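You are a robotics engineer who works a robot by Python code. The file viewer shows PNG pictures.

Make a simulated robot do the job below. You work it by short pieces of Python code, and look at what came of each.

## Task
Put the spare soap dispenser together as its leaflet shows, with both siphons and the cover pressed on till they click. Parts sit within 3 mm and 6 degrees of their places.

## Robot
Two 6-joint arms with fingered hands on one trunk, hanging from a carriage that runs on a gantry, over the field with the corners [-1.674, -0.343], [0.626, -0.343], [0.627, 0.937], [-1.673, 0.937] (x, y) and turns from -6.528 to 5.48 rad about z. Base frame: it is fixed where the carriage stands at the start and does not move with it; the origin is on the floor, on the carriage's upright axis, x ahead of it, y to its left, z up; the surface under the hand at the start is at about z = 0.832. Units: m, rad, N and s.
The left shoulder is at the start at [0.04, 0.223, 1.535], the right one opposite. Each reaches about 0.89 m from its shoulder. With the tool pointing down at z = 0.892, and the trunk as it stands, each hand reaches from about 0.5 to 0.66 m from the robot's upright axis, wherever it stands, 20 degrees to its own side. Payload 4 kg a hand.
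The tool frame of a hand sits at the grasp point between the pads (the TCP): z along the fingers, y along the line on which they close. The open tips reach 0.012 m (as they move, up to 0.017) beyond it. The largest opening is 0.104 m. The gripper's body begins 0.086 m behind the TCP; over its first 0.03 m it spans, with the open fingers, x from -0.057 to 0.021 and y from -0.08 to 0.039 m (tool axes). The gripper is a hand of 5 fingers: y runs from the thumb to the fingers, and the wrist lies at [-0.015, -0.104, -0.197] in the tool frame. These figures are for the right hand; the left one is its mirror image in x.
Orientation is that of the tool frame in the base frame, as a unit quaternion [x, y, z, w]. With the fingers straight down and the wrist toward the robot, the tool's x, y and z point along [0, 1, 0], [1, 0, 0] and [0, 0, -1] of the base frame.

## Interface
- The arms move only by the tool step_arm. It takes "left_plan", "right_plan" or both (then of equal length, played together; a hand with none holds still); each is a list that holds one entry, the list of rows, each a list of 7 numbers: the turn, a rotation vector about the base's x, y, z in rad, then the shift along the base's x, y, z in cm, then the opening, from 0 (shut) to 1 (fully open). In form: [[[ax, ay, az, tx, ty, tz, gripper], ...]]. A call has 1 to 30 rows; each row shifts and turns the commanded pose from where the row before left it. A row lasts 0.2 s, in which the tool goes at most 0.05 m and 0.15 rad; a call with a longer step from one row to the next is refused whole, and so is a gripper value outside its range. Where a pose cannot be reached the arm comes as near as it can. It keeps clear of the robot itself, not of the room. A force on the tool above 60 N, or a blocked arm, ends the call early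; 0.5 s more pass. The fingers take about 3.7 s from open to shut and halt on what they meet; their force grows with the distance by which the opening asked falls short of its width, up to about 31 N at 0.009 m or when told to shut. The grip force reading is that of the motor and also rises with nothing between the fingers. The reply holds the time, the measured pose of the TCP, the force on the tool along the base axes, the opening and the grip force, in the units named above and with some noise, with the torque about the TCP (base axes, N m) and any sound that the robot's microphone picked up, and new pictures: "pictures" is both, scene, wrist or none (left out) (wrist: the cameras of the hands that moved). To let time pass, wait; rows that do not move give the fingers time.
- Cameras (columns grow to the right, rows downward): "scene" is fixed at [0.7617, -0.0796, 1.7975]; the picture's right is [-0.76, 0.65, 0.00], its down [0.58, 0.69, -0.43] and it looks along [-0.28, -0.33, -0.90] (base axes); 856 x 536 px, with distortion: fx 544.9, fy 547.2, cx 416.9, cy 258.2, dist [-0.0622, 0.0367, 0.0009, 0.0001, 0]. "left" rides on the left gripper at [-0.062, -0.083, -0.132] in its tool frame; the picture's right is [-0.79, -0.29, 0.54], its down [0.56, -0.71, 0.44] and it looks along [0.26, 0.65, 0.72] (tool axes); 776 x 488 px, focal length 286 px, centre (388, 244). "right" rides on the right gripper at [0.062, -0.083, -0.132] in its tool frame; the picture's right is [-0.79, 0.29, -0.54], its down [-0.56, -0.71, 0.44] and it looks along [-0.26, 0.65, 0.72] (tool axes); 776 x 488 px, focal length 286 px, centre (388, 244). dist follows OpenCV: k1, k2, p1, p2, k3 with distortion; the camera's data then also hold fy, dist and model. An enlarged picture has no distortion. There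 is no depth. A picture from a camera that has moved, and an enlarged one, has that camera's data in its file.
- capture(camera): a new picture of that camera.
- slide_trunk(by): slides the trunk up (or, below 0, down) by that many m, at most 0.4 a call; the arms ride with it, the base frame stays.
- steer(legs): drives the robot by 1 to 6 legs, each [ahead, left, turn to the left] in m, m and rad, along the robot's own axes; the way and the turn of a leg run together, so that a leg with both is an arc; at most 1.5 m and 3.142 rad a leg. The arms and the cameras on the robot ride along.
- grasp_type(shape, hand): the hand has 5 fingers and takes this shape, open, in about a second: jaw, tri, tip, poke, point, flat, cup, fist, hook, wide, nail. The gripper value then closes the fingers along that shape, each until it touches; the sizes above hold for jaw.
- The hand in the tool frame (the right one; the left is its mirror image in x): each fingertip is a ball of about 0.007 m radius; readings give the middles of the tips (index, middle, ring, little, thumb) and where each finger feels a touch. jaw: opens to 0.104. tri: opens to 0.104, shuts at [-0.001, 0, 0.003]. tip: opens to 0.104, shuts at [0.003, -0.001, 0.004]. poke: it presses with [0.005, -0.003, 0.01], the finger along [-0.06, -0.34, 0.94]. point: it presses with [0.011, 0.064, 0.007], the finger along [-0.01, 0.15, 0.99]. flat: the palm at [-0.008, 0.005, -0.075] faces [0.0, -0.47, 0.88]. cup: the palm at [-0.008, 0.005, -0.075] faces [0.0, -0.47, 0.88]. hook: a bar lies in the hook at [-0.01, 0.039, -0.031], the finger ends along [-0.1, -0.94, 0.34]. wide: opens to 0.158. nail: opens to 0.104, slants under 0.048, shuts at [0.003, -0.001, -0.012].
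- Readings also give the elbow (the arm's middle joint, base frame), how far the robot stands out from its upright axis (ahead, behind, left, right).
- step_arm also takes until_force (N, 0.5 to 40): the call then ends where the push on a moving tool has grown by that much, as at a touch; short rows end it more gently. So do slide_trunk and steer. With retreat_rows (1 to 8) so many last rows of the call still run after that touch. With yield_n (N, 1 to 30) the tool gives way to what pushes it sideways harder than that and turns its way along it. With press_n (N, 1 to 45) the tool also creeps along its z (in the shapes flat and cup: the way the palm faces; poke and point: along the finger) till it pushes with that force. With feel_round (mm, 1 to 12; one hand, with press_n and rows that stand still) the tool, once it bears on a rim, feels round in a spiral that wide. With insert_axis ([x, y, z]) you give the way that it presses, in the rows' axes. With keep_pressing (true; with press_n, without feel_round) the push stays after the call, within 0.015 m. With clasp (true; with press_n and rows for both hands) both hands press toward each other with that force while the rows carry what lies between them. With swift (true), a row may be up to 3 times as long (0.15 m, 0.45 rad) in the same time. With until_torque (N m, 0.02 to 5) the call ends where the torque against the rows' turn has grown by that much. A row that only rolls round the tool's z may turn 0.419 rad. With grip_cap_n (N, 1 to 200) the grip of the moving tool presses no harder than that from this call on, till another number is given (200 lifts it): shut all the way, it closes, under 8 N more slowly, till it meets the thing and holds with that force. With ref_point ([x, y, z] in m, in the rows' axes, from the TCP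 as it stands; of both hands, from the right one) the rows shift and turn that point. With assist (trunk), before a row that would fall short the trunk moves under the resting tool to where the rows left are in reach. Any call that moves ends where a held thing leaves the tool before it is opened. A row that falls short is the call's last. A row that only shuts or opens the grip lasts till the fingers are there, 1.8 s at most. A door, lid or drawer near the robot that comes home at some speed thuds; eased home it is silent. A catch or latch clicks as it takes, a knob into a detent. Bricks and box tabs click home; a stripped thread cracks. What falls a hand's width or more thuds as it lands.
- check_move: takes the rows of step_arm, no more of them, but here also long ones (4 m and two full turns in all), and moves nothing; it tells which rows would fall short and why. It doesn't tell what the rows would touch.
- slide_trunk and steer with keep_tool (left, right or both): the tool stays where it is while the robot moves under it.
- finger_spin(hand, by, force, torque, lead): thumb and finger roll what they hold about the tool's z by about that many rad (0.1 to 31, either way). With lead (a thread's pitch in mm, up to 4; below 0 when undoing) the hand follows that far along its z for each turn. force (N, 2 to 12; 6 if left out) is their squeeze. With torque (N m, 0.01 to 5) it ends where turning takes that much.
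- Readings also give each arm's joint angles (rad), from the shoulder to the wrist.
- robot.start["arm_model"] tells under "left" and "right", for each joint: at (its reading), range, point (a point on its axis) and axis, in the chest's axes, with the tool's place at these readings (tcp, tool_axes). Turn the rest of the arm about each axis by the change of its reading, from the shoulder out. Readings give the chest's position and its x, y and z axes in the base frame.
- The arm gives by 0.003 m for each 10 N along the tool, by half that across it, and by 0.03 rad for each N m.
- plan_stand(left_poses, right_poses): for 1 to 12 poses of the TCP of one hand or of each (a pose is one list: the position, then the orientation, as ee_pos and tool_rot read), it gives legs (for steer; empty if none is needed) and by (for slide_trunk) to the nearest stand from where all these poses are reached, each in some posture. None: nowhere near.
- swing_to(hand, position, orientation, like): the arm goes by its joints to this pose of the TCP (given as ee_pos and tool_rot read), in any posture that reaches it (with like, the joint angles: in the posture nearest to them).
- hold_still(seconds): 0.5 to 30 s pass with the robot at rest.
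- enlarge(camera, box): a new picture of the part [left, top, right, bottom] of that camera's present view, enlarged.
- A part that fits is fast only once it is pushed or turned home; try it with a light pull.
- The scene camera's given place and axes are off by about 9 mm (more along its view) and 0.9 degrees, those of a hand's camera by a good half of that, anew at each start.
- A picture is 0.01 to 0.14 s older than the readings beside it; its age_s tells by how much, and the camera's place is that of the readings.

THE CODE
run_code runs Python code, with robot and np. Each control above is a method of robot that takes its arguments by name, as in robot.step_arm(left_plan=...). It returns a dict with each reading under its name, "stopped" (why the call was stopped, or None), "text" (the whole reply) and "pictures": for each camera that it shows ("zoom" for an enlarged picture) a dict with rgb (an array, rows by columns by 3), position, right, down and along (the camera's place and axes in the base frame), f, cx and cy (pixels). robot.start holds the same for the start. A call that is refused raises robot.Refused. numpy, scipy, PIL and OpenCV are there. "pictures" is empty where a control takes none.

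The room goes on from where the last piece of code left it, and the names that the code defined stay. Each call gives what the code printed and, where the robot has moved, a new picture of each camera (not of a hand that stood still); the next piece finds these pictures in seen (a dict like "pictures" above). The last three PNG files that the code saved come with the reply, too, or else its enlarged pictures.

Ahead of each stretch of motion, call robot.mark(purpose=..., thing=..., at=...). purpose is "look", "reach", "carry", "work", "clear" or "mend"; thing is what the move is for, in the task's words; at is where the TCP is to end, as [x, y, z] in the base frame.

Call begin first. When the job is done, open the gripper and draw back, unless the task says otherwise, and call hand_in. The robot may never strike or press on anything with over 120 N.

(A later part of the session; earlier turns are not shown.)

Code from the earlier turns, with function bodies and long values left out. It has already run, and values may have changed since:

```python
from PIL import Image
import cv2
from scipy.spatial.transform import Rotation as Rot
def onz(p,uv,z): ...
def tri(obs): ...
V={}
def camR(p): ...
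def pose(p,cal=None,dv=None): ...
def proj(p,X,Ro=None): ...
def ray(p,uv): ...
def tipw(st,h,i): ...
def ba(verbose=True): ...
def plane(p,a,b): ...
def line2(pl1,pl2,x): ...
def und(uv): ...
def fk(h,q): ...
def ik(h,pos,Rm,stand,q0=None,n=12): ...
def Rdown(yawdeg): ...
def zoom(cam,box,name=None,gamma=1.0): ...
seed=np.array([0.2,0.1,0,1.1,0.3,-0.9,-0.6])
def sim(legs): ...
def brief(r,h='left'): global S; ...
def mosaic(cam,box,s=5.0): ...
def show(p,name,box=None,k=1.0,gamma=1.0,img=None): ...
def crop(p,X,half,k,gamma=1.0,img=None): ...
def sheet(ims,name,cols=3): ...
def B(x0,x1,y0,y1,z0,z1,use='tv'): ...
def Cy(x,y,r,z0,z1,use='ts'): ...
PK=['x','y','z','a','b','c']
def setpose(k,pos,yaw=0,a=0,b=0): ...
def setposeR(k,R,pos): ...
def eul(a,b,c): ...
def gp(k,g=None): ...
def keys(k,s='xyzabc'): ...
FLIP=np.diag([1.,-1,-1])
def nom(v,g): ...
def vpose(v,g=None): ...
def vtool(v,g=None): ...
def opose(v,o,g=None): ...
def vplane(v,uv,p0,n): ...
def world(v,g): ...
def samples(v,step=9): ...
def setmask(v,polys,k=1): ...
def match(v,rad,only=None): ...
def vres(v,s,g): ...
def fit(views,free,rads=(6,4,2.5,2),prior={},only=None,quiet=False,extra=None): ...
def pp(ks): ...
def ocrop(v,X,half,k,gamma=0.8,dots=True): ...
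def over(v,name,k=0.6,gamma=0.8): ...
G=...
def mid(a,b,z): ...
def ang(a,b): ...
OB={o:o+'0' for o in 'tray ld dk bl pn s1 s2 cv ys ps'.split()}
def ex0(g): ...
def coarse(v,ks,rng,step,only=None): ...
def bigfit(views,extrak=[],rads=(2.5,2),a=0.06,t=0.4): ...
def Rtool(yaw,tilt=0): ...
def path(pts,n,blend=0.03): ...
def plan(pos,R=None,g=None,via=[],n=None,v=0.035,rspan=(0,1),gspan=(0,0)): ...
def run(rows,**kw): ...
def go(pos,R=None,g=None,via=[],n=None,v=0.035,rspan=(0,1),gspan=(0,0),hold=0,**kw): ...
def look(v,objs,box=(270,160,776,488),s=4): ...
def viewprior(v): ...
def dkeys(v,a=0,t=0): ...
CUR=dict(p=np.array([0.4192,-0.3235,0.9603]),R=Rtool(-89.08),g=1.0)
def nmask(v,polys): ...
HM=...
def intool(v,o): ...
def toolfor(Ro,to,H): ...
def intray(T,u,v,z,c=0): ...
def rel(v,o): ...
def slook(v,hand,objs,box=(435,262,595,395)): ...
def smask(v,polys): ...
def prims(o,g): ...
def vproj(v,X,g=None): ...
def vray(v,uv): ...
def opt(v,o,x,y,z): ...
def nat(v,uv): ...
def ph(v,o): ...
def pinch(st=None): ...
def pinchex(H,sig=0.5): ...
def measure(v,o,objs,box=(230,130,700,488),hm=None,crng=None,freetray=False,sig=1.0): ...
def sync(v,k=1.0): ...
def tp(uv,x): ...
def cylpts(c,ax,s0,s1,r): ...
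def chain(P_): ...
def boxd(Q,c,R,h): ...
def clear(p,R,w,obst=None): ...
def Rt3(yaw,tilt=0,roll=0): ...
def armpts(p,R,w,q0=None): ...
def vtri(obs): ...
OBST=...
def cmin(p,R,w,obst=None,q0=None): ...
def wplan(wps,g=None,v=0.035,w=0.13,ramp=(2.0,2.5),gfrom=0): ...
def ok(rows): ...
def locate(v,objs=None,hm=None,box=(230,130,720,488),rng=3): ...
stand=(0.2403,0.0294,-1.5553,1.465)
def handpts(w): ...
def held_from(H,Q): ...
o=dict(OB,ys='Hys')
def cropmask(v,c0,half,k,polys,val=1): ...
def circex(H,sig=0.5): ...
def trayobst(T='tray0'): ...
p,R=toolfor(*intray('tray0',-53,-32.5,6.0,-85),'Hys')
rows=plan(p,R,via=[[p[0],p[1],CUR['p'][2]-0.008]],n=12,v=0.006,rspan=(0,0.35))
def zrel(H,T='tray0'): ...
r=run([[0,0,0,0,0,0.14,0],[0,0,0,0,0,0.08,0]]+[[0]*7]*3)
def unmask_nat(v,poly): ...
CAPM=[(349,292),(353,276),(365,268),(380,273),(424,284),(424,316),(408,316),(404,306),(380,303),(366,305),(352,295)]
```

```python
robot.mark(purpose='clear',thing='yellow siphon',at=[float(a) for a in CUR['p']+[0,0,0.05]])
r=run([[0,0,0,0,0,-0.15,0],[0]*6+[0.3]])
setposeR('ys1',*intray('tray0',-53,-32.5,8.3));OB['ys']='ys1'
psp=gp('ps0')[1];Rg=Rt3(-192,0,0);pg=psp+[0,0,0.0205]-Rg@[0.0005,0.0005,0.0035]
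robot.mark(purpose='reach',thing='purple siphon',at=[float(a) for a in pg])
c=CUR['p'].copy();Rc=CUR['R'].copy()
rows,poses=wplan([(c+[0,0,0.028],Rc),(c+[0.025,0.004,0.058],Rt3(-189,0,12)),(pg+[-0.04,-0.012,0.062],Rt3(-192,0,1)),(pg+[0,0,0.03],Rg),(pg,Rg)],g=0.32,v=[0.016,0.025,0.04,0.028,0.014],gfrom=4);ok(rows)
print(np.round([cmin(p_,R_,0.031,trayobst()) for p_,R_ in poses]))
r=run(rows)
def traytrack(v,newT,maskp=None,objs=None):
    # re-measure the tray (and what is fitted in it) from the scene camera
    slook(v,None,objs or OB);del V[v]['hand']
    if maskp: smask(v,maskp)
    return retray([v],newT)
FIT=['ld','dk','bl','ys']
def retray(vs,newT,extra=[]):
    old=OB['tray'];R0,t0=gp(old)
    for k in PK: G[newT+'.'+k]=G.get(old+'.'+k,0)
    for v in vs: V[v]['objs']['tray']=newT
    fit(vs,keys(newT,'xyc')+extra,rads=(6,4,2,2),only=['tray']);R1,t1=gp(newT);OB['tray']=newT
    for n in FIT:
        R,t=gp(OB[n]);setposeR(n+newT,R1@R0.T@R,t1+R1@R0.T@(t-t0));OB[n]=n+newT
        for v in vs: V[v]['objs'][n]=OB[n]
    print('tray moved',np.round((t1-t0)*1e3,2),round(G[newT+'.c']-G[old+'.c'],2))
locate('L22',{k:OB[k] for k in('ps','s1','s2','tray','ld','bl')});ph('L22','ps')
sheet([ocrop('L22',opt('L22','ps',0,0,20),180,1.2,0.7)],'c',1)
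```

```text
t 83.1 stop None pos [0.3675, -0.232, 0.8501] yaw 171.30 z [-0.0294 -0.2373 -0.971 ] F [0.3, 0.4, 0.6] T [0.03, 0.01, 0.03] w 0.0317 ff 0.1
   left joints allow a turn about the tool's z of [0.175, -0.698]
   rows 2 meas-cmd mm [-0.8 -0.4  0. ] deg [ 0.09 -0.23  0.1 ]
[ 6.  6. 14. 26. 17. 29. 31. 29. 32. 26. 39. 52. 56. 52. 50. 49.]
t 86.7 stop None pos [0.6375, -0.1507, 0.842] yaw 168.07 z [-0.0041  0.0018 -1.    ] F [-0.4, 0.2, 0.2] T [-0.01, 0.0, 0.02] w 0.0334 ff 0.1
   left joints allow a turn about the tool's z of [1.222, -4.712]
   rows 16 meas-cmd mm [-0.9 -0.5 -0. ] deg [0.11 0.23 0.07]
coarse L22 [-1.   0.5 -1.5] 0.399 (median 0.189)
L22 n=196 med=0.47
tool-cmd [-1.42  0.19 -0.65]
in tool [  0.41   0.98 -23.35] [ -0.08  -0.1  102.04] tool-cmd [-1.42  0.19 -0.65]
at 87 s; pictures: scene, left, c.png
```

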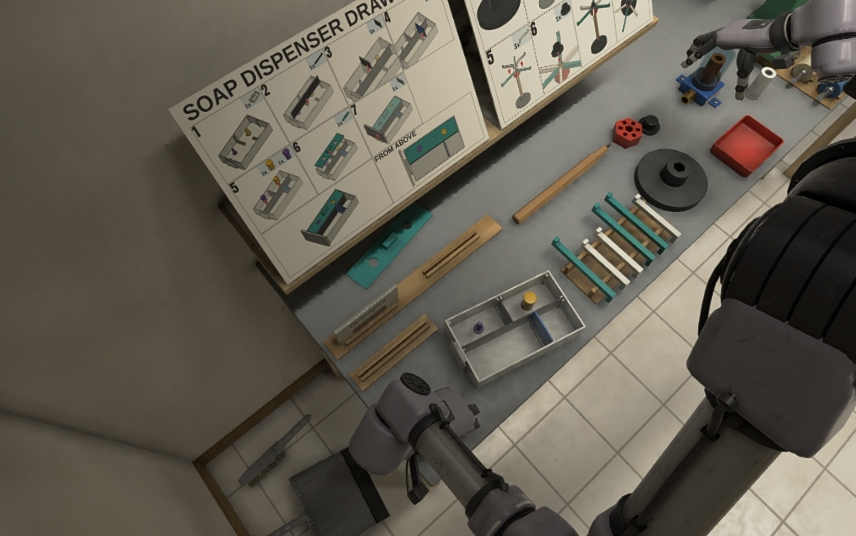

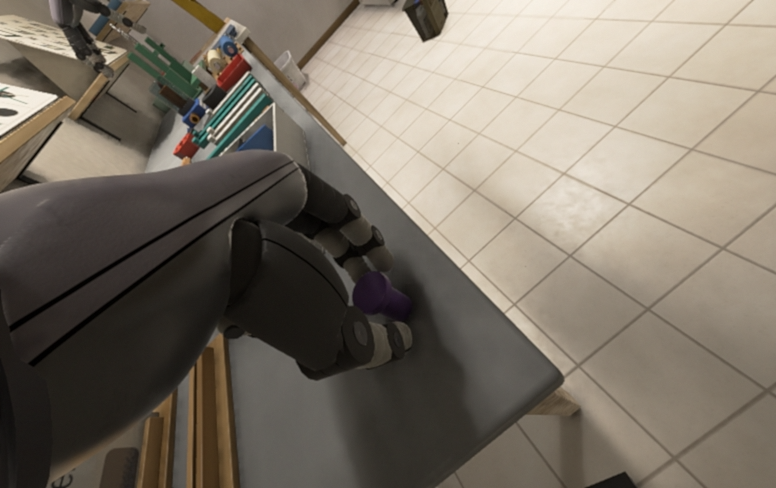

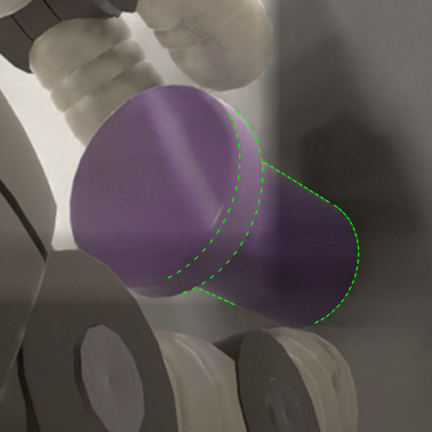

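```python
traytrack('S22','tray1')
fit(['S22'],keys(OB['ys'],'z'),rads=(4,2),only=['ys']);print('yellow',rel('S22','ys'))
im1=ocrop('S22',gp('tray1')[1],480,0.55,dots=False)
sync('L22',0.7)
r=run([[0,0,0,0.09,-0.02,0.03,0.0],[0]*7],grip_cap_n=12);print(r['left_fingertips'])
assert sum(t is not None for t in r['left_touch'])==3
Rf=CUR['R']@FLIP;setposeR('Hps',Rf.T@eul(0,0,-102),Rf.T@(psp-CUR['p']));G['Hps.c']=0.
p,R=toolfor(*intray('tray1',53,-32.5,50,-88),'Hps');c=CUR['p'].copy()
rows,poses=wplan([(c+[0,0,0.025],R),(c+[-0.03,-0.02,0.066],R),(p+[0.02,0.012,0.022],R),(p,R)],v=[0.02,0.03,0.035,0.014]);ok(rows)
HELD=held_from('Hps',cylpts(np.zeros(3),np.array([0,0,1.]),0,0.033,0.012));cl=[cmin(p_,R_,0.012,trayobst('tray1')) for p_,R_ in poses];print(np.round(cl));HELD=None
assert min(cl)>8
robot.mark(purpose='carry',thing='purple siphon',at=[float(p[0]),float(p[1]),0.85])
r=run(rows);print(r['left_fingertips'])
o=dict(OB,ps='Hps');st=[k for k in o if k!='ps']
look('L23',o,box=(230,130,700,488),s=5);nmask('L23',[HM]);unmask_nat('L23',[(351,292),(355,276),(366,268),(382,273),(424,290),(424,320),(408,318),(402,305),(380,302),(366,303),(353,294)])
coarse('L23',keys('dL23','xyz'),3,0.5,only=st);fit(['L23'],keys('dL23'),rads=(5,3,2),only=st)
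coarse('L23',keys('Hps','xyab'),[2,2,6,6],[0.5,0.5,2,2],only=['ps'])
fit(['L23'],keys('Hps','xyzab'),rads=(10,6,3,2),only=['ps'],prior={'Hps.z':(G['Hps.z'],1.0)},extra=circex('Hps',0.7));pp(keys('Hps'));print(rel('L23','ps'),circex('Hps',1)(G),vtool('L23')[1]-CUR['p'])
sheet([im1,ocrop('L23',opt('L23','ps',0,0,5),240,1.1,0.6)],'c',2)
```

```text
S22 n=661 med=0.18
tray moved [-1.34 -0.32  0.  ] 0.07
S22 n=81 med=0.53
yellow (array([-53.   , -32.5  ,   8.252]), array([ 0.,  0., -0.]))
t 88.8 stop None pos [0.6379, -0.1509, 0.8417] yaw 168.07 z [-0.0013  0.0016 -1.    ] F [-0.1, -0.3, 0.2] T [0.0, 0.02, -0.01] w 0.0108 ff 12.2
   left_touch [[-0.0044, 0.0097, 0.0024], [0.007, 0.006, 0.0026], None, None, [0.0006, -0.0066, 0.0016]]
   left joints allow a turn about the tool's z of [1.222, -4.712]
   rows 2 meas-cmd mm [-0.4 -0.6 -0.2] deg [0.03 0.   0.1 ]
[[-0.0067, 0.0129, 0.0038], [0.0096, 0.0103, 0.0041], [0.0259, -0.0068, -0.0635], [0.0419, -0.0089, -0.0688], [0.0, -0.0119, 0.0018]]
[57. 61. 64. 56. 39. 24. 21. 22. 22. 20. 16. 15. 15.]
t 91.9 stop None pos [0.4717, -0.2574, 0.8929] yaw 168.39 z [ 0.  0. -1.] F [0.0, -0.4, 0.3] T [0.03, -0.03, -0.01] w 0.0108 ff 12.3
   left_touch [[-0.0045, 0.009, 0.0033], [0.007, 0.0058, 0.0031], None, None, [0.0001, -0.0067, 0.0019]]
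   left joints allow a turn about the tool's z of [0.349, -1.745]
   rows 13 meas-cmd mm [ 1.4 -0.1  1. ] deg [-0.06 -0.07  0.12]
[[-0.0067, 0.0129, 0.0038], [0.0096, 0.0103, 0.0041], [0.0274, -0.0034, -0.0663], [0.0433, -0.0073, -0.0714], [0.0, -0.0119, 0.0018]]
coarse L23 [ 0.  -0.5 -0.5] 0.421 (median 0.153)
L23 n=1373 med=0.43
coarse L23 [-0.5  0.   4.   0. ] 0.383 (median 0.134)
L23 n=74 med=0.37
Hps.x=-0.23(0.15), Hps.y=-0.20(0.24), Hps.z=-23.19(0.36), Hps.a=3.37(0.31), Hps.b=0.15(0.23), Hps.c=0.00(0.00)
(array([ 53.8687, -32.3101,  50.7652]), array([  3.3871,   0.169 , -87.7786])) [-0.0286 -0.024   0.0525] [ 0.0005 -0.0006  0.0001]
at 92 s; pictures: scene, left, c.png
```

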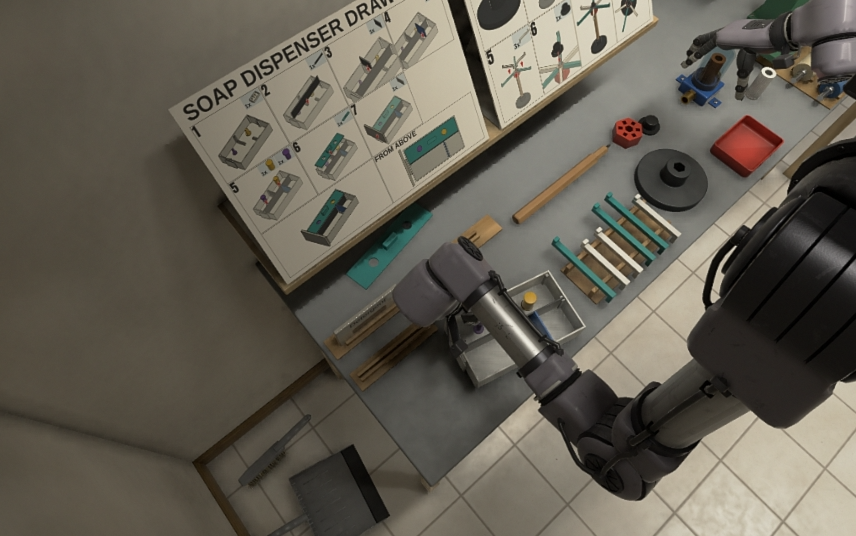

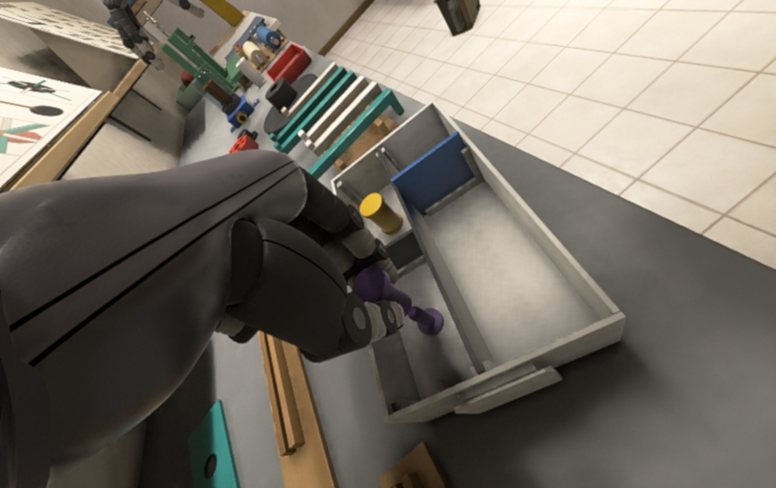

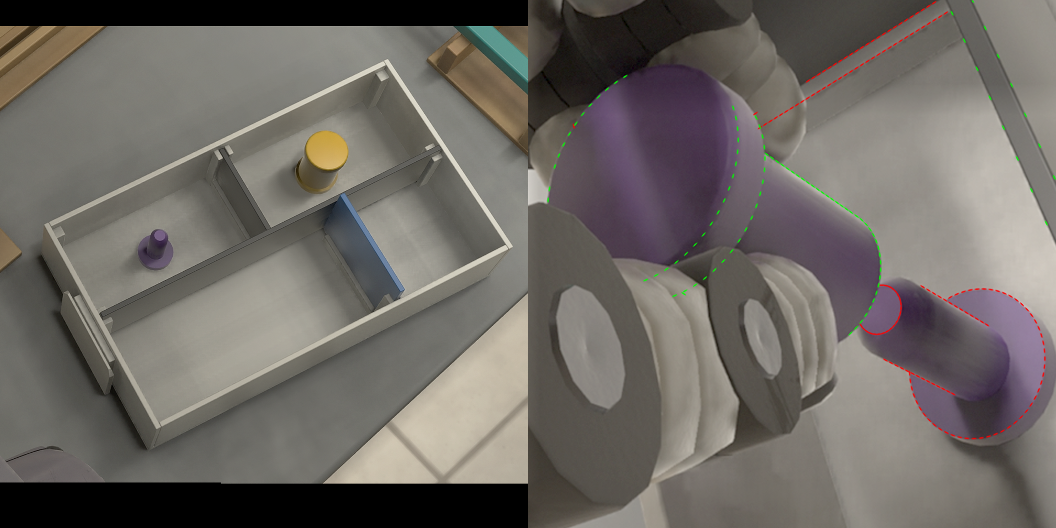

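```python
sync('L23',0.8)
p,R=toolfor(*intray('tray1',53,-32.5,6.0,-89),'Hps');print(clear(p,R,0.03,trayobst('tray1')))
rows=plan(p,R,via=[[p[0],p[1],CUR['p'][2]-0.007]],n=12,v=0.006,rspan=(0,0.35));ok(rows)
r=run(rows,until_force=8);print(r['left_fingertips']);print(zrel('Hps','tray1'))
sheet([cv2.resize(zoom('left',[320,230,480,360])['rgb'],None,fx=0.5,fy=0.5)],'c',1)
```

```text
wv 6(fing) ld 10(fing) back 120(fing) front 4(thumb) dk 15(fing) bl 54(fing) q [-0.13  0.18  1.64  0.87 -1.67 -1.78]
t 94.6 stop None pos [0.4721, -0.2575, 0.8485] yaw 167.32 z [-0.06    0.0109 -0.9981] F [-0.5, -0.4, 4.1] T [0.0, 0.03, 0.01] w 0.0109 ff 11.9
   left_touch [[-0.0039, 0.0083, 0.0035], [0.007, 0.0058, 0.0029], None, None, [0.0014, -0.0076, 0.0026]]
   left joints allow a turn about the tool's z of [0.524, -1.92]
   heard snap
   rows 12 meas-cmd mm [0.8 0.6 1.3] deg [0.03 0.12 0.04]
[[-0.0072, 0.0119, 0.0029], [0.0096, 0.0103, 0.0041], [0.0274, -0.0034, -0.0663], [0.0433, -0.0073, -0.0714], [0.0, -0.0119, 0.0018]]
[ 53.6 -31.7   7.4]
at 95 s; pictures: scene, left, c.png
```

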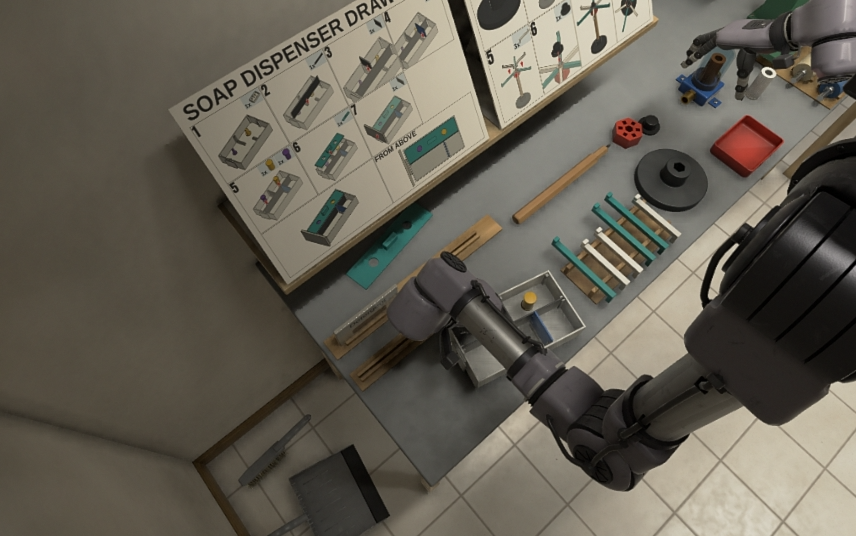

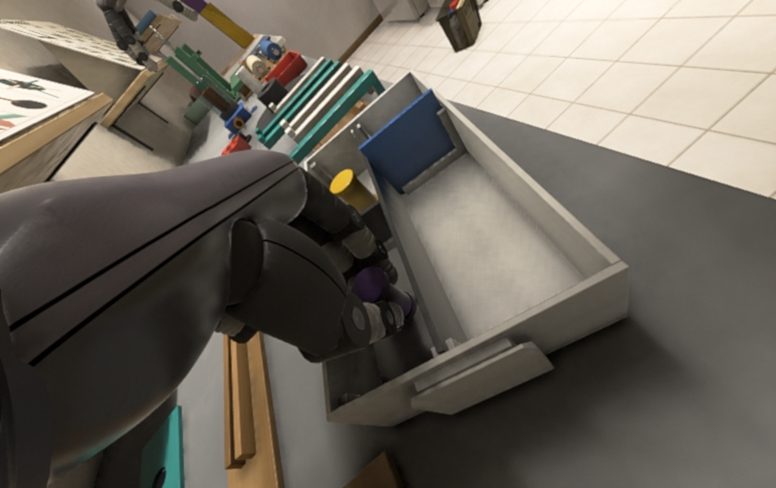

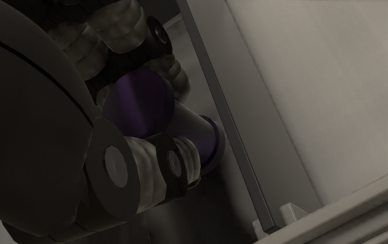

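```python
robot.mark(purpose='work',thing='purple siphon',at=[float(a) for a in CUR['p']+[0,0,0.004]])
r=run([[0,0,0,0,0,0.25,0],[0,0,0,0,0,0.16,0]]+[[0]*7]*3);print(zrel('Hps','tray1'))
OBST['rail']=(np.array([0.409,-0.405,0.827]),np.eye(3),np.array([0.075,0.009,0.009]))
cvR,cvt=gp('cv0')
for tl in (4,6,8,10):
    Rg=Rt3(11.4-90-5,tl,0);pg=cvt+[0,0,0.0145]-Rg@[0,0,0.0035];print(tl,clear(pg,Rg,0.028),'|',clear(pg+[0,0,0.02],Rg,0.028)[:30],'|',clear(pg+[0,0.015,0.03],Rg,0.028)[:30])
Image.new('RGB',(8,8)).save('c.png')
```

```text
t 95.6 stop None pos [0.4715, -0.2583, 0.851] yaw 167.32 z [-0.06    0.0109 -0.9981] F [0.6, 0.0, -2.6] T [-0.02, -0.03, 0.0] w 0.0108 ff 12.4
   left_mean force [0.05, -0.49, -2.58]
   left_touch [[-0.0041, 0.0088, 0.0026], [0.0077, 0.0058, 0.003], None, None, [0.0006, -0.007, 0.0019]]
   right_mean force [0.05, -0.16, 0.19]
   left joints allow a turn about the tool's z of [0.524, -1.92]
   rows 5 meas-cmd mm [ 0.2 -0.2 -0.3] deg [0.03 0.12 0.04]
[ 53.2 -32.7   9.9]
4 shelf 10(w6) leaf 26(w6) panel 66(palm) claw 86(curl) rail 48(thumb) q [ 0.16 -0.09  1.12 -0.27 -0.58  0.25] | shelf 1(w6) leaf 12(w6) panel  | shelf 3(w6) leaf 17(w6) panel 
6 shelf 16(w6) leaf 32(w6) panel 62(palm) claw 84(curl) rail 46(thumb) q [ 0.15 -0.1   1.12 -0.29 -0.53  0.27] | shelf 3(w6) leaf 18(w6) panel  | shelf 9(w6) leaf 22(w6) panel 
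8 shelf 22(w6) leaf 38(w6) panel 59(palm) claw 83(curl) rail 45(thumb) q [ 0.13 -0.1   1.12 -0.32 -0.48  0.29] | shelf 7(w6) leaf 25(w6) panel  | shelf 14(w6) leaf 28(w6) panel
10 shelf 27(w6) leaf 45(w6) panel 56(palm) claw 82(curl) rail 43(thumb) q [ 0.12 -0.1   1.11 -0.35 -0.43  0.33] | shelf 13(w6) leaf 30(w6) panel | shelf 20(w6) leaf 33(w6) panel
at 96 s; pictures: scene, c.png
```

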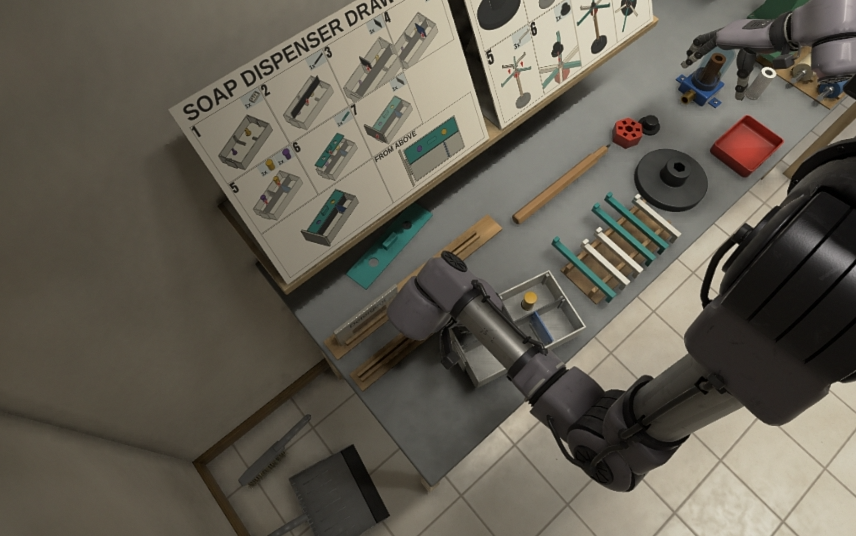

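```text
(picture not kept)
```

```python
robot.mark(purpose='clear',thing='purple siphon',at=[float(a) for a in CUR['p']+[0,0,0.05]])
r=run([[0,0,0,0,0,-0.15,0],[0]*6+[0.27]])
setposeR('ps1',*intray('tray1',53,-32.5,8.3));OB['ps']='ps1';FIT.append('ps')
Rg=Rt3(-83.6,7,0);pg=cvt+[0,0,0.0148]-Rg@[0.001,-0.0005,0.0035];c=CUR['p'].copy();Rc=CUR['R'].copy()
rows,poses=wplan([(c+[0,0,0.028],Rc),(c+[0,-0.012,0.055],Rt3(-185,4)),([0.465,-0.35,0.905],Rt3(-125,8)),([0.472,-0.43,0.885],Rt3(-90,13)),(pg+[0,0.004,0.026],Rt3(-83.6,13)),(pg,Rg)],v=[0.016,0.025,0.04,0.035,0.025,0.009],w=0.14);ok(rows)
ALL=dict(OBST,**trayobst('tray1'))
cl=[cmin(p_,R_,0.028,ALL) for p_,R_ in poses];print(len(rows),np.round(cl))
grip={'g':(cvt+[0,0,0.0105],cvR,np.array([0.018,0.006,0.0105]))};print([round(cmin(p_,R_,0.028,grip),1) for p_,R_ in poses[-6:]])
assert min(cl[3:])>10
robot.mark(purpose='reach',thing='cover',at=[float(a) for a in pg])
r=run(rows);print(r['left_fingertips'])
traytrack('S24','tray2',maskp=[[(435,262),(595,262),(595,275),(435,275)]])
locate('L24',{k:OB[k] for k in('cv','s1','s2','pn')},box=(230,130,720,488));ph('L24','cv')
sheet([ocrop('L24',opt('L24','cv',0,0,15),200,1.2,0.6),ocrop('S24',gp('tray2')[1],480,0.5)],'c',2)
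```

```text
t 97.3 stop None pos [0.4716, -0.2582, 0.8506] yaw 167.32 z [-0.06    0.0109 -0.9981] F [0.1, 0.4, 1.2] T [-0.02, 0.0, 0.03] w 0.0285 ff 0.1
   left joints allow a turn about the tool's z of [0.524, -1.92]
   rows 2 meas-cmd mm [ 0.3 -0.1  0.8] deg [0.03 0.12 0.04]
23 [ 7.  8. 13. 27. 26. 25. 24. 25. 28. 33. 40. 48. 49. 43. 38. 31. 27. 24. 19. 21. 20. 19. 18.]
[np.float64(26.7), np.float64(19.8), np.float64(8.6), np.float64(6.5), np.float64(6.4), np.float64(6.4)]
t 102.2 stop None pos [0.4792, -0.5053, 0.8372] yaw -83.79 z [ 0.0107 -0.1233 -0.9923] F [0.0, 0.9, 6.6] T [0.19, 0.03, -0.02] w 0.029 ff 0.0
   left_touch [None, None, None, None, [-0.0034, -0.0259, 0.0119]]
   left joints allow a turn about the tool's z of [1.571, -0.873]
   rows 23 meas-cmd mm [-1.4  0.   0.8] deg [-0.12  0.14 -0.21]
[[-0.007, 0.0212, 0.0045], [0.0094, 0.0207, 0.0046], [0.0253, -0.0074, -0.056], [0.0418, -0.0088, -0.062], [0.0006, -0.0223, 0.0033]]
S24 n=511 med=0.27
tray moved [0.15 0.29 0.  ] 0.14
coarse L24 [0.5 0.5 1. ] 0.401 (median 0.116)
L24 n=293 med=0.36
tool-cmd [ 0.04 -0.04  2.74]
in tool [  1.02   2.7  -20.9 ] [ 7.02 -0.8   5.18] tool-cmd [ 0.04 -0.04  2.74]
at 102 s; pictures: scene, left, c.png
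```

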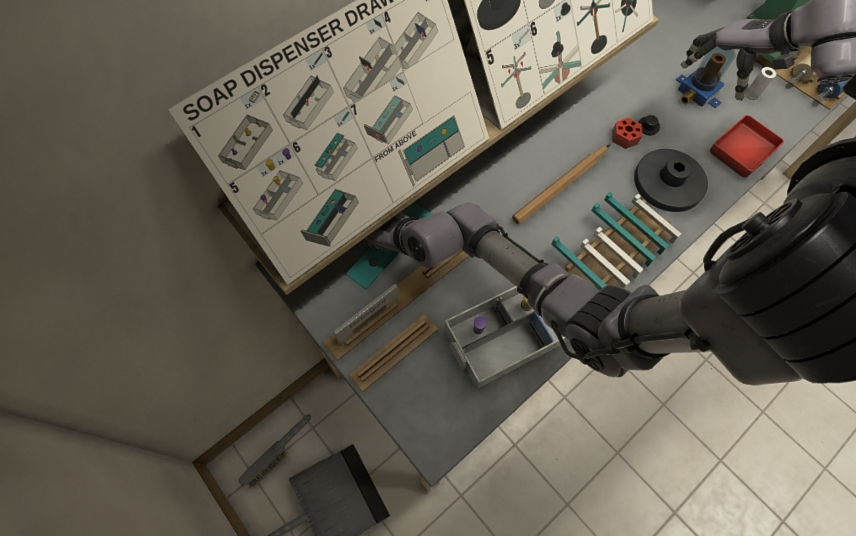

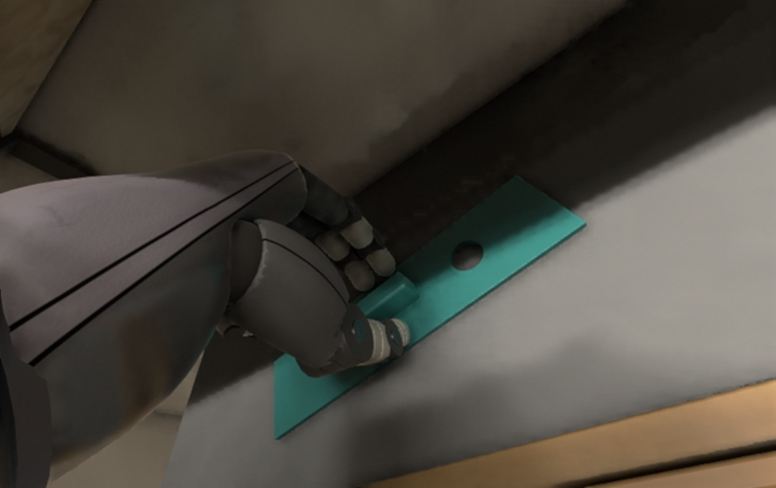

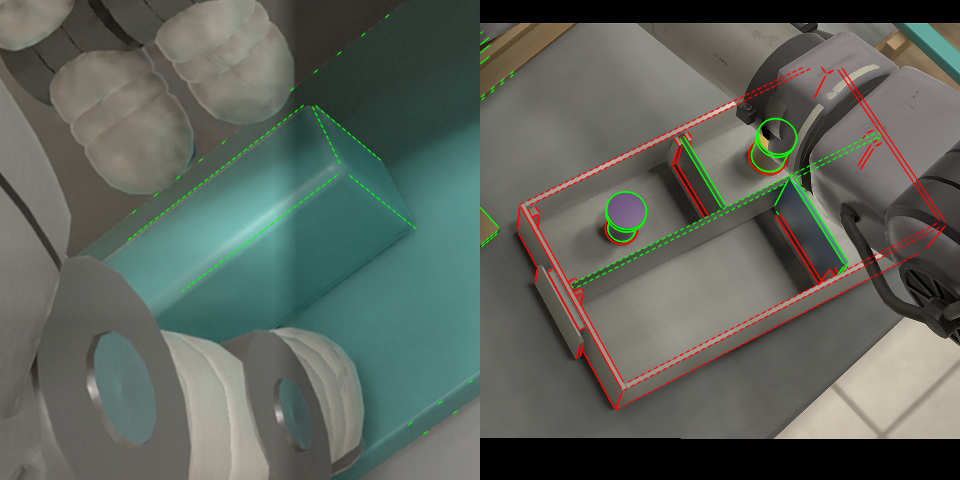

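```python
Rg2=Rt3(-83.6,5.5,0);rv=Rot.from_matrix(Rg2@CUR['R'].T).as_rotvec()
r=run([[float(a) for a in rv]+[0,0,0.17,0.27],[0]*7],grip_cap_n=16);print(r['left_fingertips'])
o={k:OB[k] for k in('s1','s2','pn')};o['cv']='Hcv'
Rf=CUR['R']@FLIP;setposeR('Hcv',Rf.T@cvR,Rf.T@(cvt-CUR['p']))
look('L25',o,box=(230,130,720,488),s=4);nmask('L25',[HM])
coarse('L25',keys('Hcv','yzac'),[2,2,4,3],[0.5,1,1,0.5],only=['cv']);fit(['L25'],keys('Hcv'),rads=(8,5,3,2),only=['cv']);pp(keys('Hcv'))
R_,t_=opose('L25','cv');print(t_-cvt,Rot.from_matrix(R_).as_euler('xyz',degrees=True))
over('L25','o1',0.3,0.6)
```

```text
t 104.2 stop None pos [0.4805, -0.5042, 0.8389] yaw -83.79 z [ 0.0072 -0.0957 -0.9954] F [-0.6, -0.3, 0.9] T [-0.01, -0.01, -0.03] w 0.0083 ff 16.1
   left_touch [[-0.007, 0.0059, 0.0029], [0.0097, 0.0044, 0.0029], None, None, [0.0015, -0.0075, 0.0024]]
   left joints allow a turn about the tool's z of [1.571, -1.571]
   rows 2 meas-cmd mm [-0.1  1.1  0.8] deg [-0.02  0.18 -0.21]
[[-0.0062, 0.0105, 0.0024], [0.0103, 0.0091, 0.004], [0.0266, -0.0067, -0.0616], [0.0426, -0.0092, -0.0674], [0.0005, -0.012, 0.0019]]
coarse L25 [-0.5 -2.   0.   1. ] 0.313 (median 0.138)
L25 n=290 med=0.28
Hcv.x=1.48(0.05), Hcv.y=2.29(0.06), Hcv.z=-20.10(0.08), Hcv.a=5.34(0.16), Hcv.b=-0.68(0.06), Hcv.c=6.02(0.04)
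[-0.0001  0.0015  0.0003] [-0.0827  0.0464 12.2461]
at 104 s; pictures: scene, left, o1.png
```

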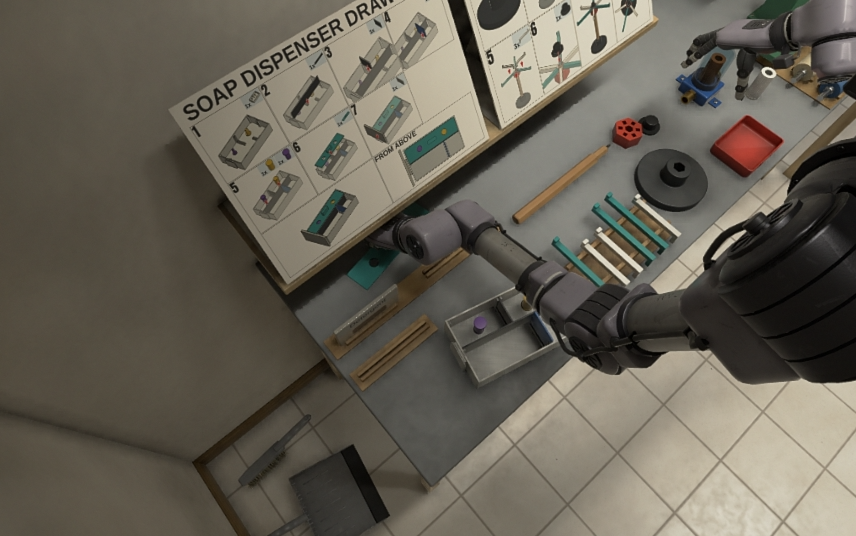

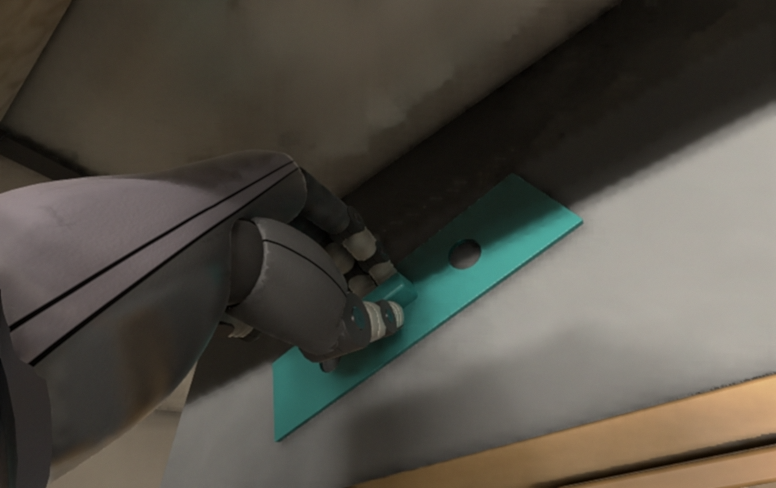

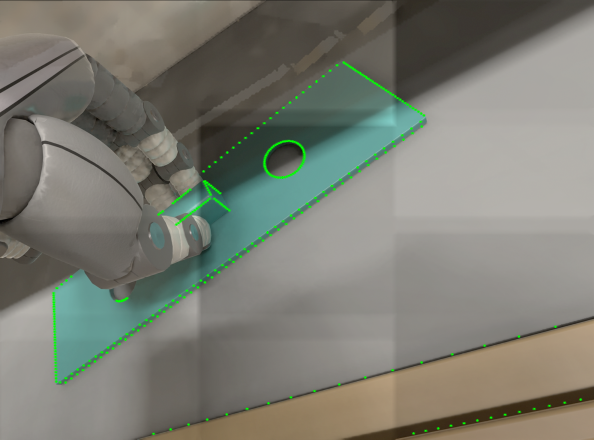

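```python
sync('L25',0.5)
Q=np.array([[x,y,z,0] for x in np.linspace(-0.1065,0.1065,30) for y in(-0.0265,0,0.0265) for z in(0,0.003)]);HELD=held_from('Hcv',Q)
p,R=toolfor(*intray('tray2',0,-33,57),'Hcv');c=CUR['p'].copy()
rows,poses=wplan([(c+[-0.002,0.005,0.012],Rt3(-84,8.5)),([0.445,-0.478,0.868],Rt3(-92,10)),([0.422,-0.42,0.887],Rt3(-103,8)),([0.418,-0.33,0.908],R),(p+[0,-0.012,0.01],R),(p,R)],v=[0.009,0.02,0.03,0.035,0.03,0.012]);ok(rows)
ALL=dict(OBST,**trayobst('tray2'));cl=[cmin(p_,R_,0.009,ALL) for p_,R_ in poses];print(len(rows),np.round(cl));HELD=None
assert min(cl[:-5])>10 and min(cl)>3
robot.mark(purpose='carry',thing='cover',at=[float(p[0]),float(p[1]),0.882])
r=run(rows);print(r['left_fingertips'],r['left_joint angles'])
o=dict(OB,cv='Hcv')
measure('L26','cv',o,box=(230,130,740,488),hm=HM,crng=('yabc',[2,6,3,3],[0.5,1,1,0.5]),sig=3)
over('L26','o1',0.3,0.7)
```

```text
Traceback (most recent call last):
  File "code65", line 4, in <module>
    rows,poses=wplan([(c+[-0.002,0.005,0.012],Rt3(-84,8.5)),([0.445,-0.478,0.868],Rt3(-92,10)),([0.422,-0.42,0.887],Rt3(-103,8)),([0.418,-0.33,0.908],R),(p+[0,-0.012,0.01],R),(p,R)],v=[0.009,0.02,0.03,0.035,0.03,0.012]);ok(rows)
                                                                                                                                                                                                                            ~~^^^^^^
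  File "code50", line 13, in ok
    ck=robot.check_move(left_plan=[rows])['text'];assert ck.startswith('every row'),ck
                                                         ~~~~~~~~~~~~~^^^^^^^^^^^^^
AssertionError: left hand would fall short: row 10, 11, 12, 13 (row 10: the arm would meet the robot's body; short by 0.029 m and 0.017 rad; another posture of the arm reaches the last pose; with assist the robot looks for a place from which the rows are in reach)
left fingertips at the last pose, as now bent (base frame): [[0.407, -0.254, 0.893], [0.423, -0.257, 0.892], [0.446, -0.242, 0.956], [0.461, -0.245, 0.961], [0.421, -0.234, 0.892]]
at 104 s; pictures: scene
```

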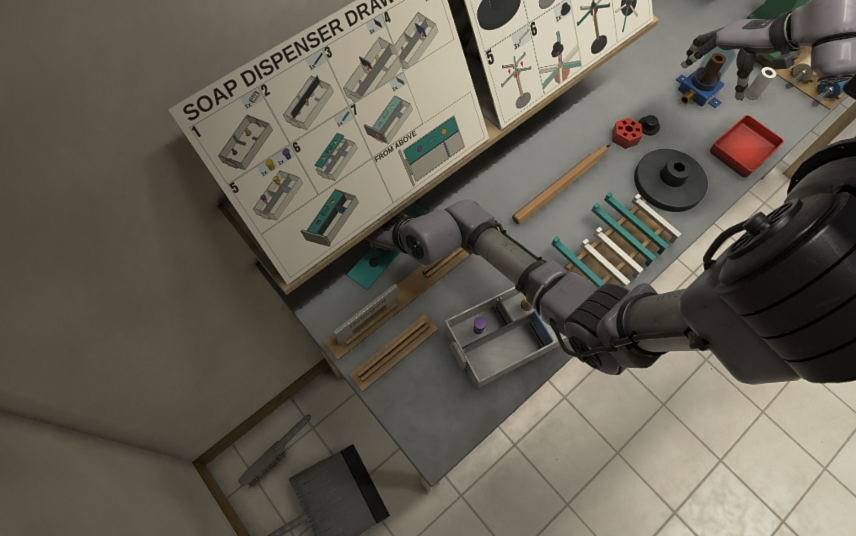

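```python
Rm_=Rt3(-100,12);pm=np.array([0.476,-0.492,0.869])
rows,poses=wplan([(c+[-0.001,0.004,0.012],Rt3(-84,8.5)),(pm,Rm_)],v=[0.008,0.012],w=0.1,ramp=(1.5,1.5));ok(rows)
ALL=dict(OBST,**trayobst('tray2'));cl=[cmin(p_,R_,0.009,ALL) for p_,R_ in poses];print(len(rows),np.round(cl))
s0=stand;d=np.array([-0.062,0.066]);c2=[]
for a in np.linspace(0,1,7):
    stand=(s0[0]+a*d[0],s0[1]+a*d[1],s0[2],s0[3]);c2.append(cmin(pm+np.r_[a*d,0],Rm_,0.009,ALL))
print(np.round(c2));print(ik('left',p,R,stand,q0=seed),ik('left',(0.617,-0.401,0.885),Rt3(-95,4),stand,q0=seed),ik('left',(0.545,-0.243,0.95),Rt3(-200,5),stand,q0=[0,0.3,0,1.7,1.1,-1.7,-1.7]));stand=s0
assert min(cl)>10 and min(c2)>7
robot.mark(purpose='carry',thing='cover',at=[float(p[0]),float(p[1]),0.882])
r=run(rows);assert sum(t is not None for t in r['left_touch'])==3
db=eul(0,0,np.degrees(s0[2]))[:2,:2].T@d
r=robot.steer(legs=[[float(db[0]),float(db[1]),0.0]]);brief(r);print(r['chest position'],r['chest axes'])
CUR['p']=np.array(r['left_ee_pos']);CUR['R']=Rot.from_quat(r['left_tool_rot']).as_matrix()
stand=(r['chest position'][0],r['chest position'][1],np.arctan2(r['chest axes'][0][1],r['chest axes'][0][0]),1.465)
Image.new('RGB',(8,8)).save('c.png')
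```

```text
7 [13. 16. 16. 16. 17. 17. 17.]
[17. 23. 27. 17. 11. 10.  9.]
[array([-0.423 ,  0.0318,  0.    ,  1.9681,  0.3375, -0.8599, -0.4642])] [array([ 0.0722,  0.4062,  0.    ,  1.3553,  0.5902, -0.7465, -0.2767])] [array([ 0.058 ,  0.5757,  0.    ,  1.5982,  1.2931, -1.8636, -1.7809])]
t 106.0 stop None pos [0.4764, -0.4918, 0.8698] yaw -100.06 z [-0.032  -0.2048 -0.9783] F [-0.1, 0.2, -0.5] T [0.02, -0.02, 0.04] w 0.0082 ff 15.8
   left_touch [[-0.0065, 0.0066, 0.0026], [0.0099, 0.0037, 0.0037], None, None, [-0.0003, -0.0064, 0.0027]]
   left joints allow a turn about the tool's z of [2.269, -0.873]
   rows 7 meas-cmd mm [0.4 0.2 0.8] deg [-0.   -0.24 -0.01]
t 107.3 stop None pos [0.4149, -0.4267, 0.8683] yaw -99.93 z [-0.0337 -0.2047 -0.9782] F [0.3, 0.3, -0.3] T [0.0, 0.03, -0.03] w 0.0082 ff 16.0
   left_touch [[-0.0073, 0.0058, 0.0026], [0.01, 0.0034, 0.0036], None, None, [0.0, -0.0072, 0.0028]]
[0.1796, 0.0966, 1.4647] [[0.0154, -0.9999, -0.0001], [0.9999, 0.0154, -0.0001], [0.0001, -0.0001, 1.0]]
at 107 s; pictures: scene, right, left, c.png
```

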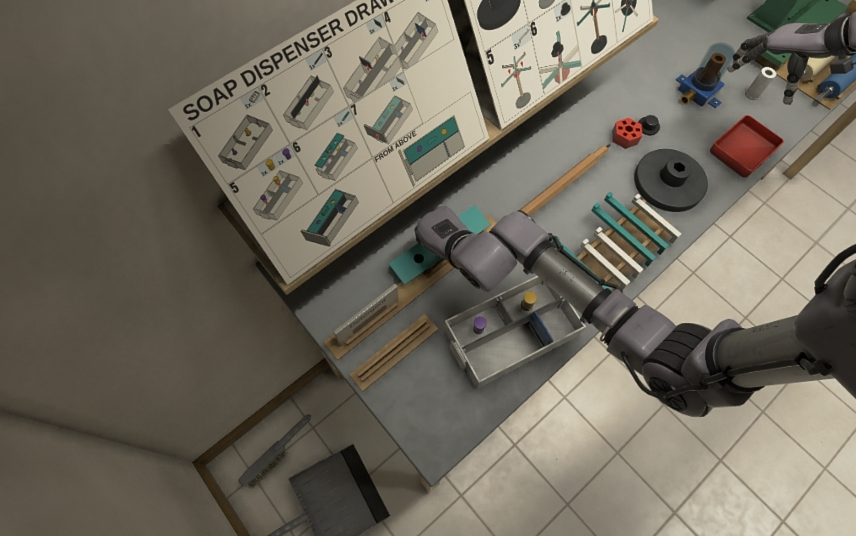

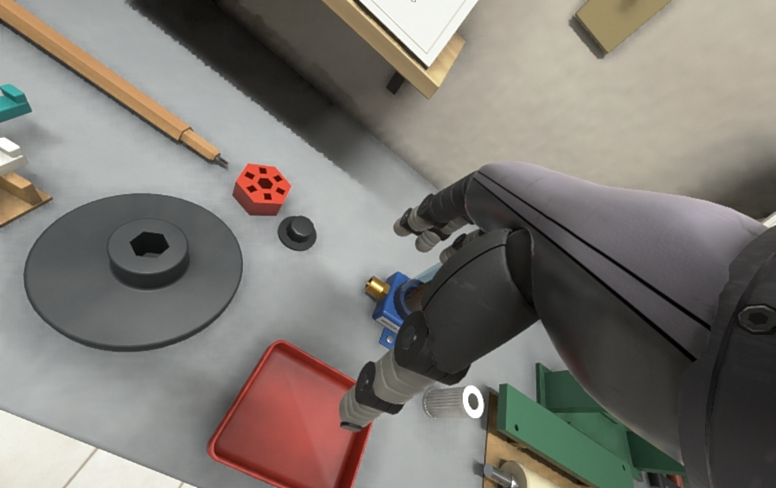

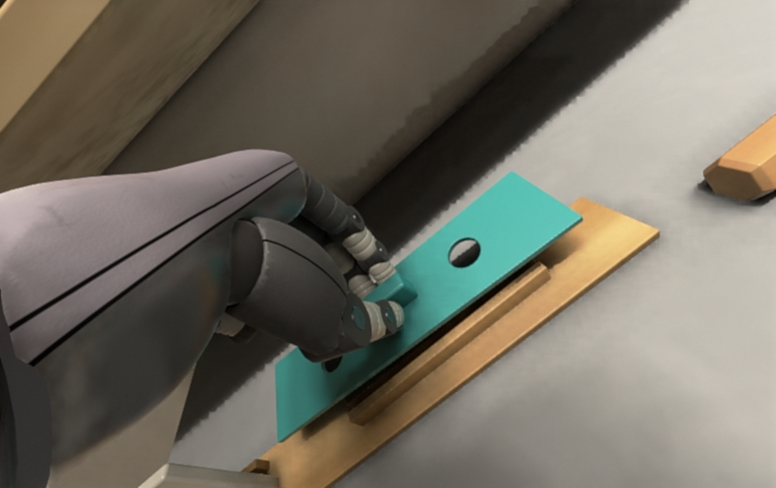

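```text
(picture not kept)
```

```python
o=dict(OB,cv='Hcv')
measure('L26','cv',o,box=(230,130,740,488),hm=HM,crng=('yabc',[1,3,2,2],[0.5,1,1,0.5]),sig=3);sync('L26',0.8)
p,R=toolfor(*intray('tray2',0,-32.7,55),'Hcv');c=CUR['p'].copy();HELD=held_from('Hcv',Q)
rows,poses=wplan([([0.416,-0.345,0.904],R),(p+[0,-0.014,0.011],R),(p,R)],v=[0.03,0.03,0.01]);ok(rows)
cl=[cmin(p_,R_,0.009,ALL) for p_,R_ in poses];print(len(rows),np.round(cl));HELD=None
assert min(cl)>3
r=run(rows)
measure('L27','cv',o,box=(230,130,740,488),hm=HM)
slook('S27','L27',o)
sheet([ocrop('L27',opt('L27','cv',0,0,0),1000,0.3),ocrop('S27',opt('L27','cv',0,0,0),450,2/3)],'c',2)
```

```text
coarse L26 [ 0.   0.5 -0.5] 0.390 (median 0.105)
coarse L26 [0.  0.  1.  0.5] 0.400 (median 0.147)
L26 n=593 med=0.32
Hcv.x=1.20(0.04), Hcv.y=2.38(0.05), Hcv.z=-20.22(0.06), Hcv.a=5.49(0.10), Hcv.b=0.28(0.05), Hcv.c=6.32(0.04)
rel [  40.6479 -211.343    30.7642] [-6.4227  1.4662  9.919 ] tool-cmd [0.23 0.64 0.76]
11 [12. 23. 26. 32. 30. 16. 16. 16.  7.  4.  4.]
t 110.0 stop None pos [0.4171, -0.2447, 0.8933] yaw -109.87 z [-0.0208 -0.0957 -0.9952] F [0.2, 0.3, 0.0] T [-0.03, 0.0, 0.0] w 0.0082 ff 16.2
   left_touch [[-0.0069, 0.0057, 0.0031], [0.0102, 0.0049, 0.0045], None, None, [-0.0001, -0.0073, 0.0033]]
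   left joints allow a turn about the tool's z of [1.92, -0.524]
   rows 11 meas-cmd mm [ 0.2  0.1 -0.1] deg [-0.09  0.18  0.06]
coarse L27 [-1.  -0.5 -0.5] 0.391 (median 0.138)
L27 n=1295 med=0.52
Hcv.x=1.21(0.04), Hcv.y=2.37(0.05), Hcv.z=-20.21(0.06), Hcv.a=5.48(0.10), Hcv.b=0.26(0.05), Hcv.c=6.38(0.04)
rel [ -0.685  -32.7397  54.8065] [-0.1361  0.0218  0.0425] tool-cmd [-0.66  0.17 -0.21]
at 110 s; pictures: scene, left, c.png
```

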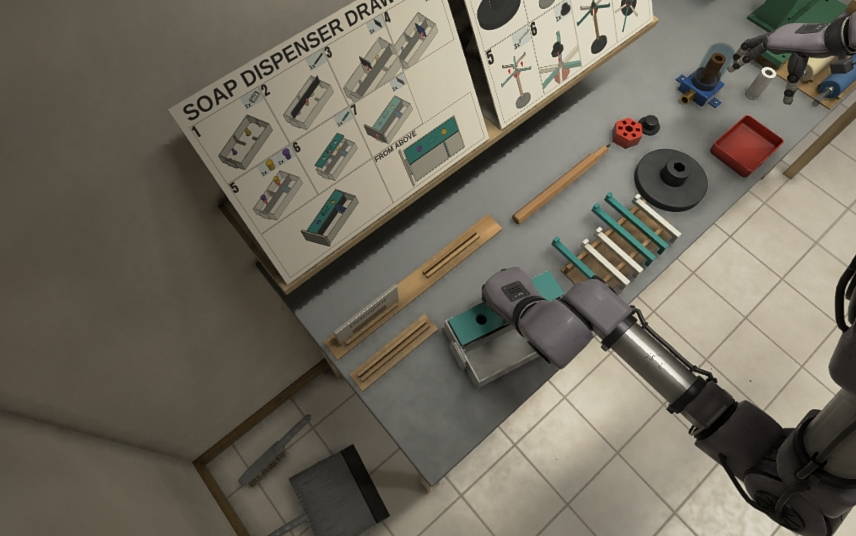

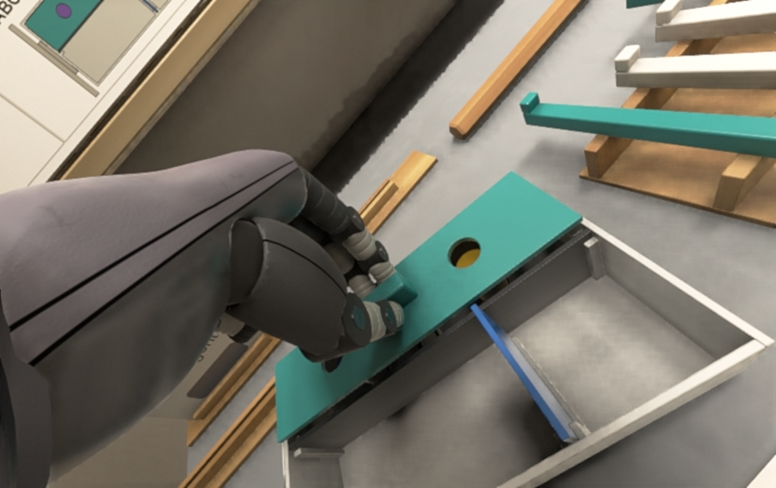

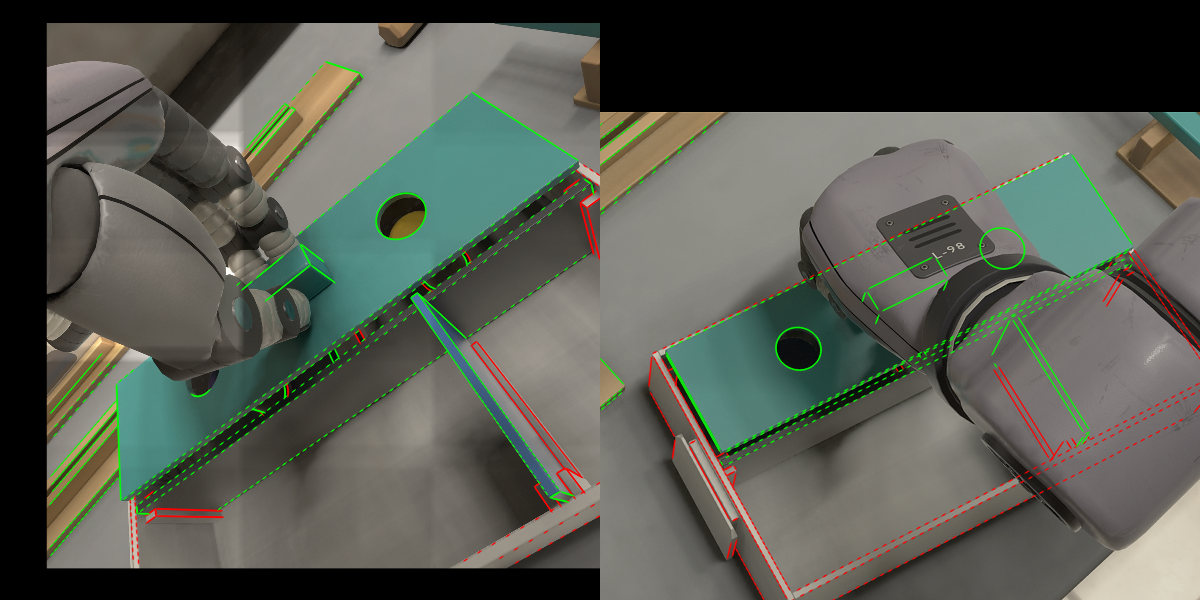

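```python
smask('S27',[[(479,295),(486,272),(505,263),(528,272),(540,294),(560,297),(585,276),(640,290),(640,350),(565,372),(515,330),(490,315)]])
fit(['L27','S27'],keys('Hcv')+keys('dL27')+keys('tray2','xyc')+keys(OB['ld'],'xyc'),rads=(3,2,2),only=['tray','cv','ld'],prior={k:(G[k],0.5) for k in keys(OB['ld'],'xyc')+keys('tray2','xyc')})
pp(keys('tray2','xyc')+keys('Hcv'));print('cover',*rel('L27','cv'));print('ld',*rel('L27','ld'));print(vtool('L27')[1]-CUR['p']);pp(['cvL','cvW','cvH','H','rdrop'])
sheet([ocrop('L27',opt('L27','cv',-106,26,0),70,2.5),ocrop('L27',opt('L27','cv',106,26,0),70,2.5),ocrop('S27',opt('L27','cv',106,26,0),35,5),ocrop('S27',opt('L27','cv',106,-26,0),35,5)],'c',4)
```

```text
L27 n=892 med=0.56 S27 n=485 med=0.40
tray2.x=426.19(0.05), tray2.y=-213.06(0.05), tray2.c=-13.58(0.03), Hcv.x=1.22(0.04), Hcv.y=2.39(0.05), Hcv.z=-20.19(0.06), Hcv.a=5.50(0.10), Hcv.b=0.27(0.05), Hcv.c=6.38(0.03)
cover [ -0.6628 -32.6945  54.9048] [-0.1638  0.0736  0.0261]
ld [-0.1842 -3.8831  3.1588] [ 0.      0.     -0.0436]
[-0.0006  0.0003 -0.0001]
cvL=212.54(0.30), cvW=52.64(0.12), cvH=3.45(0.08), H=49.54(0.10), rdrop=5.00(0.06)
at 110 s; pictures: c.png
```

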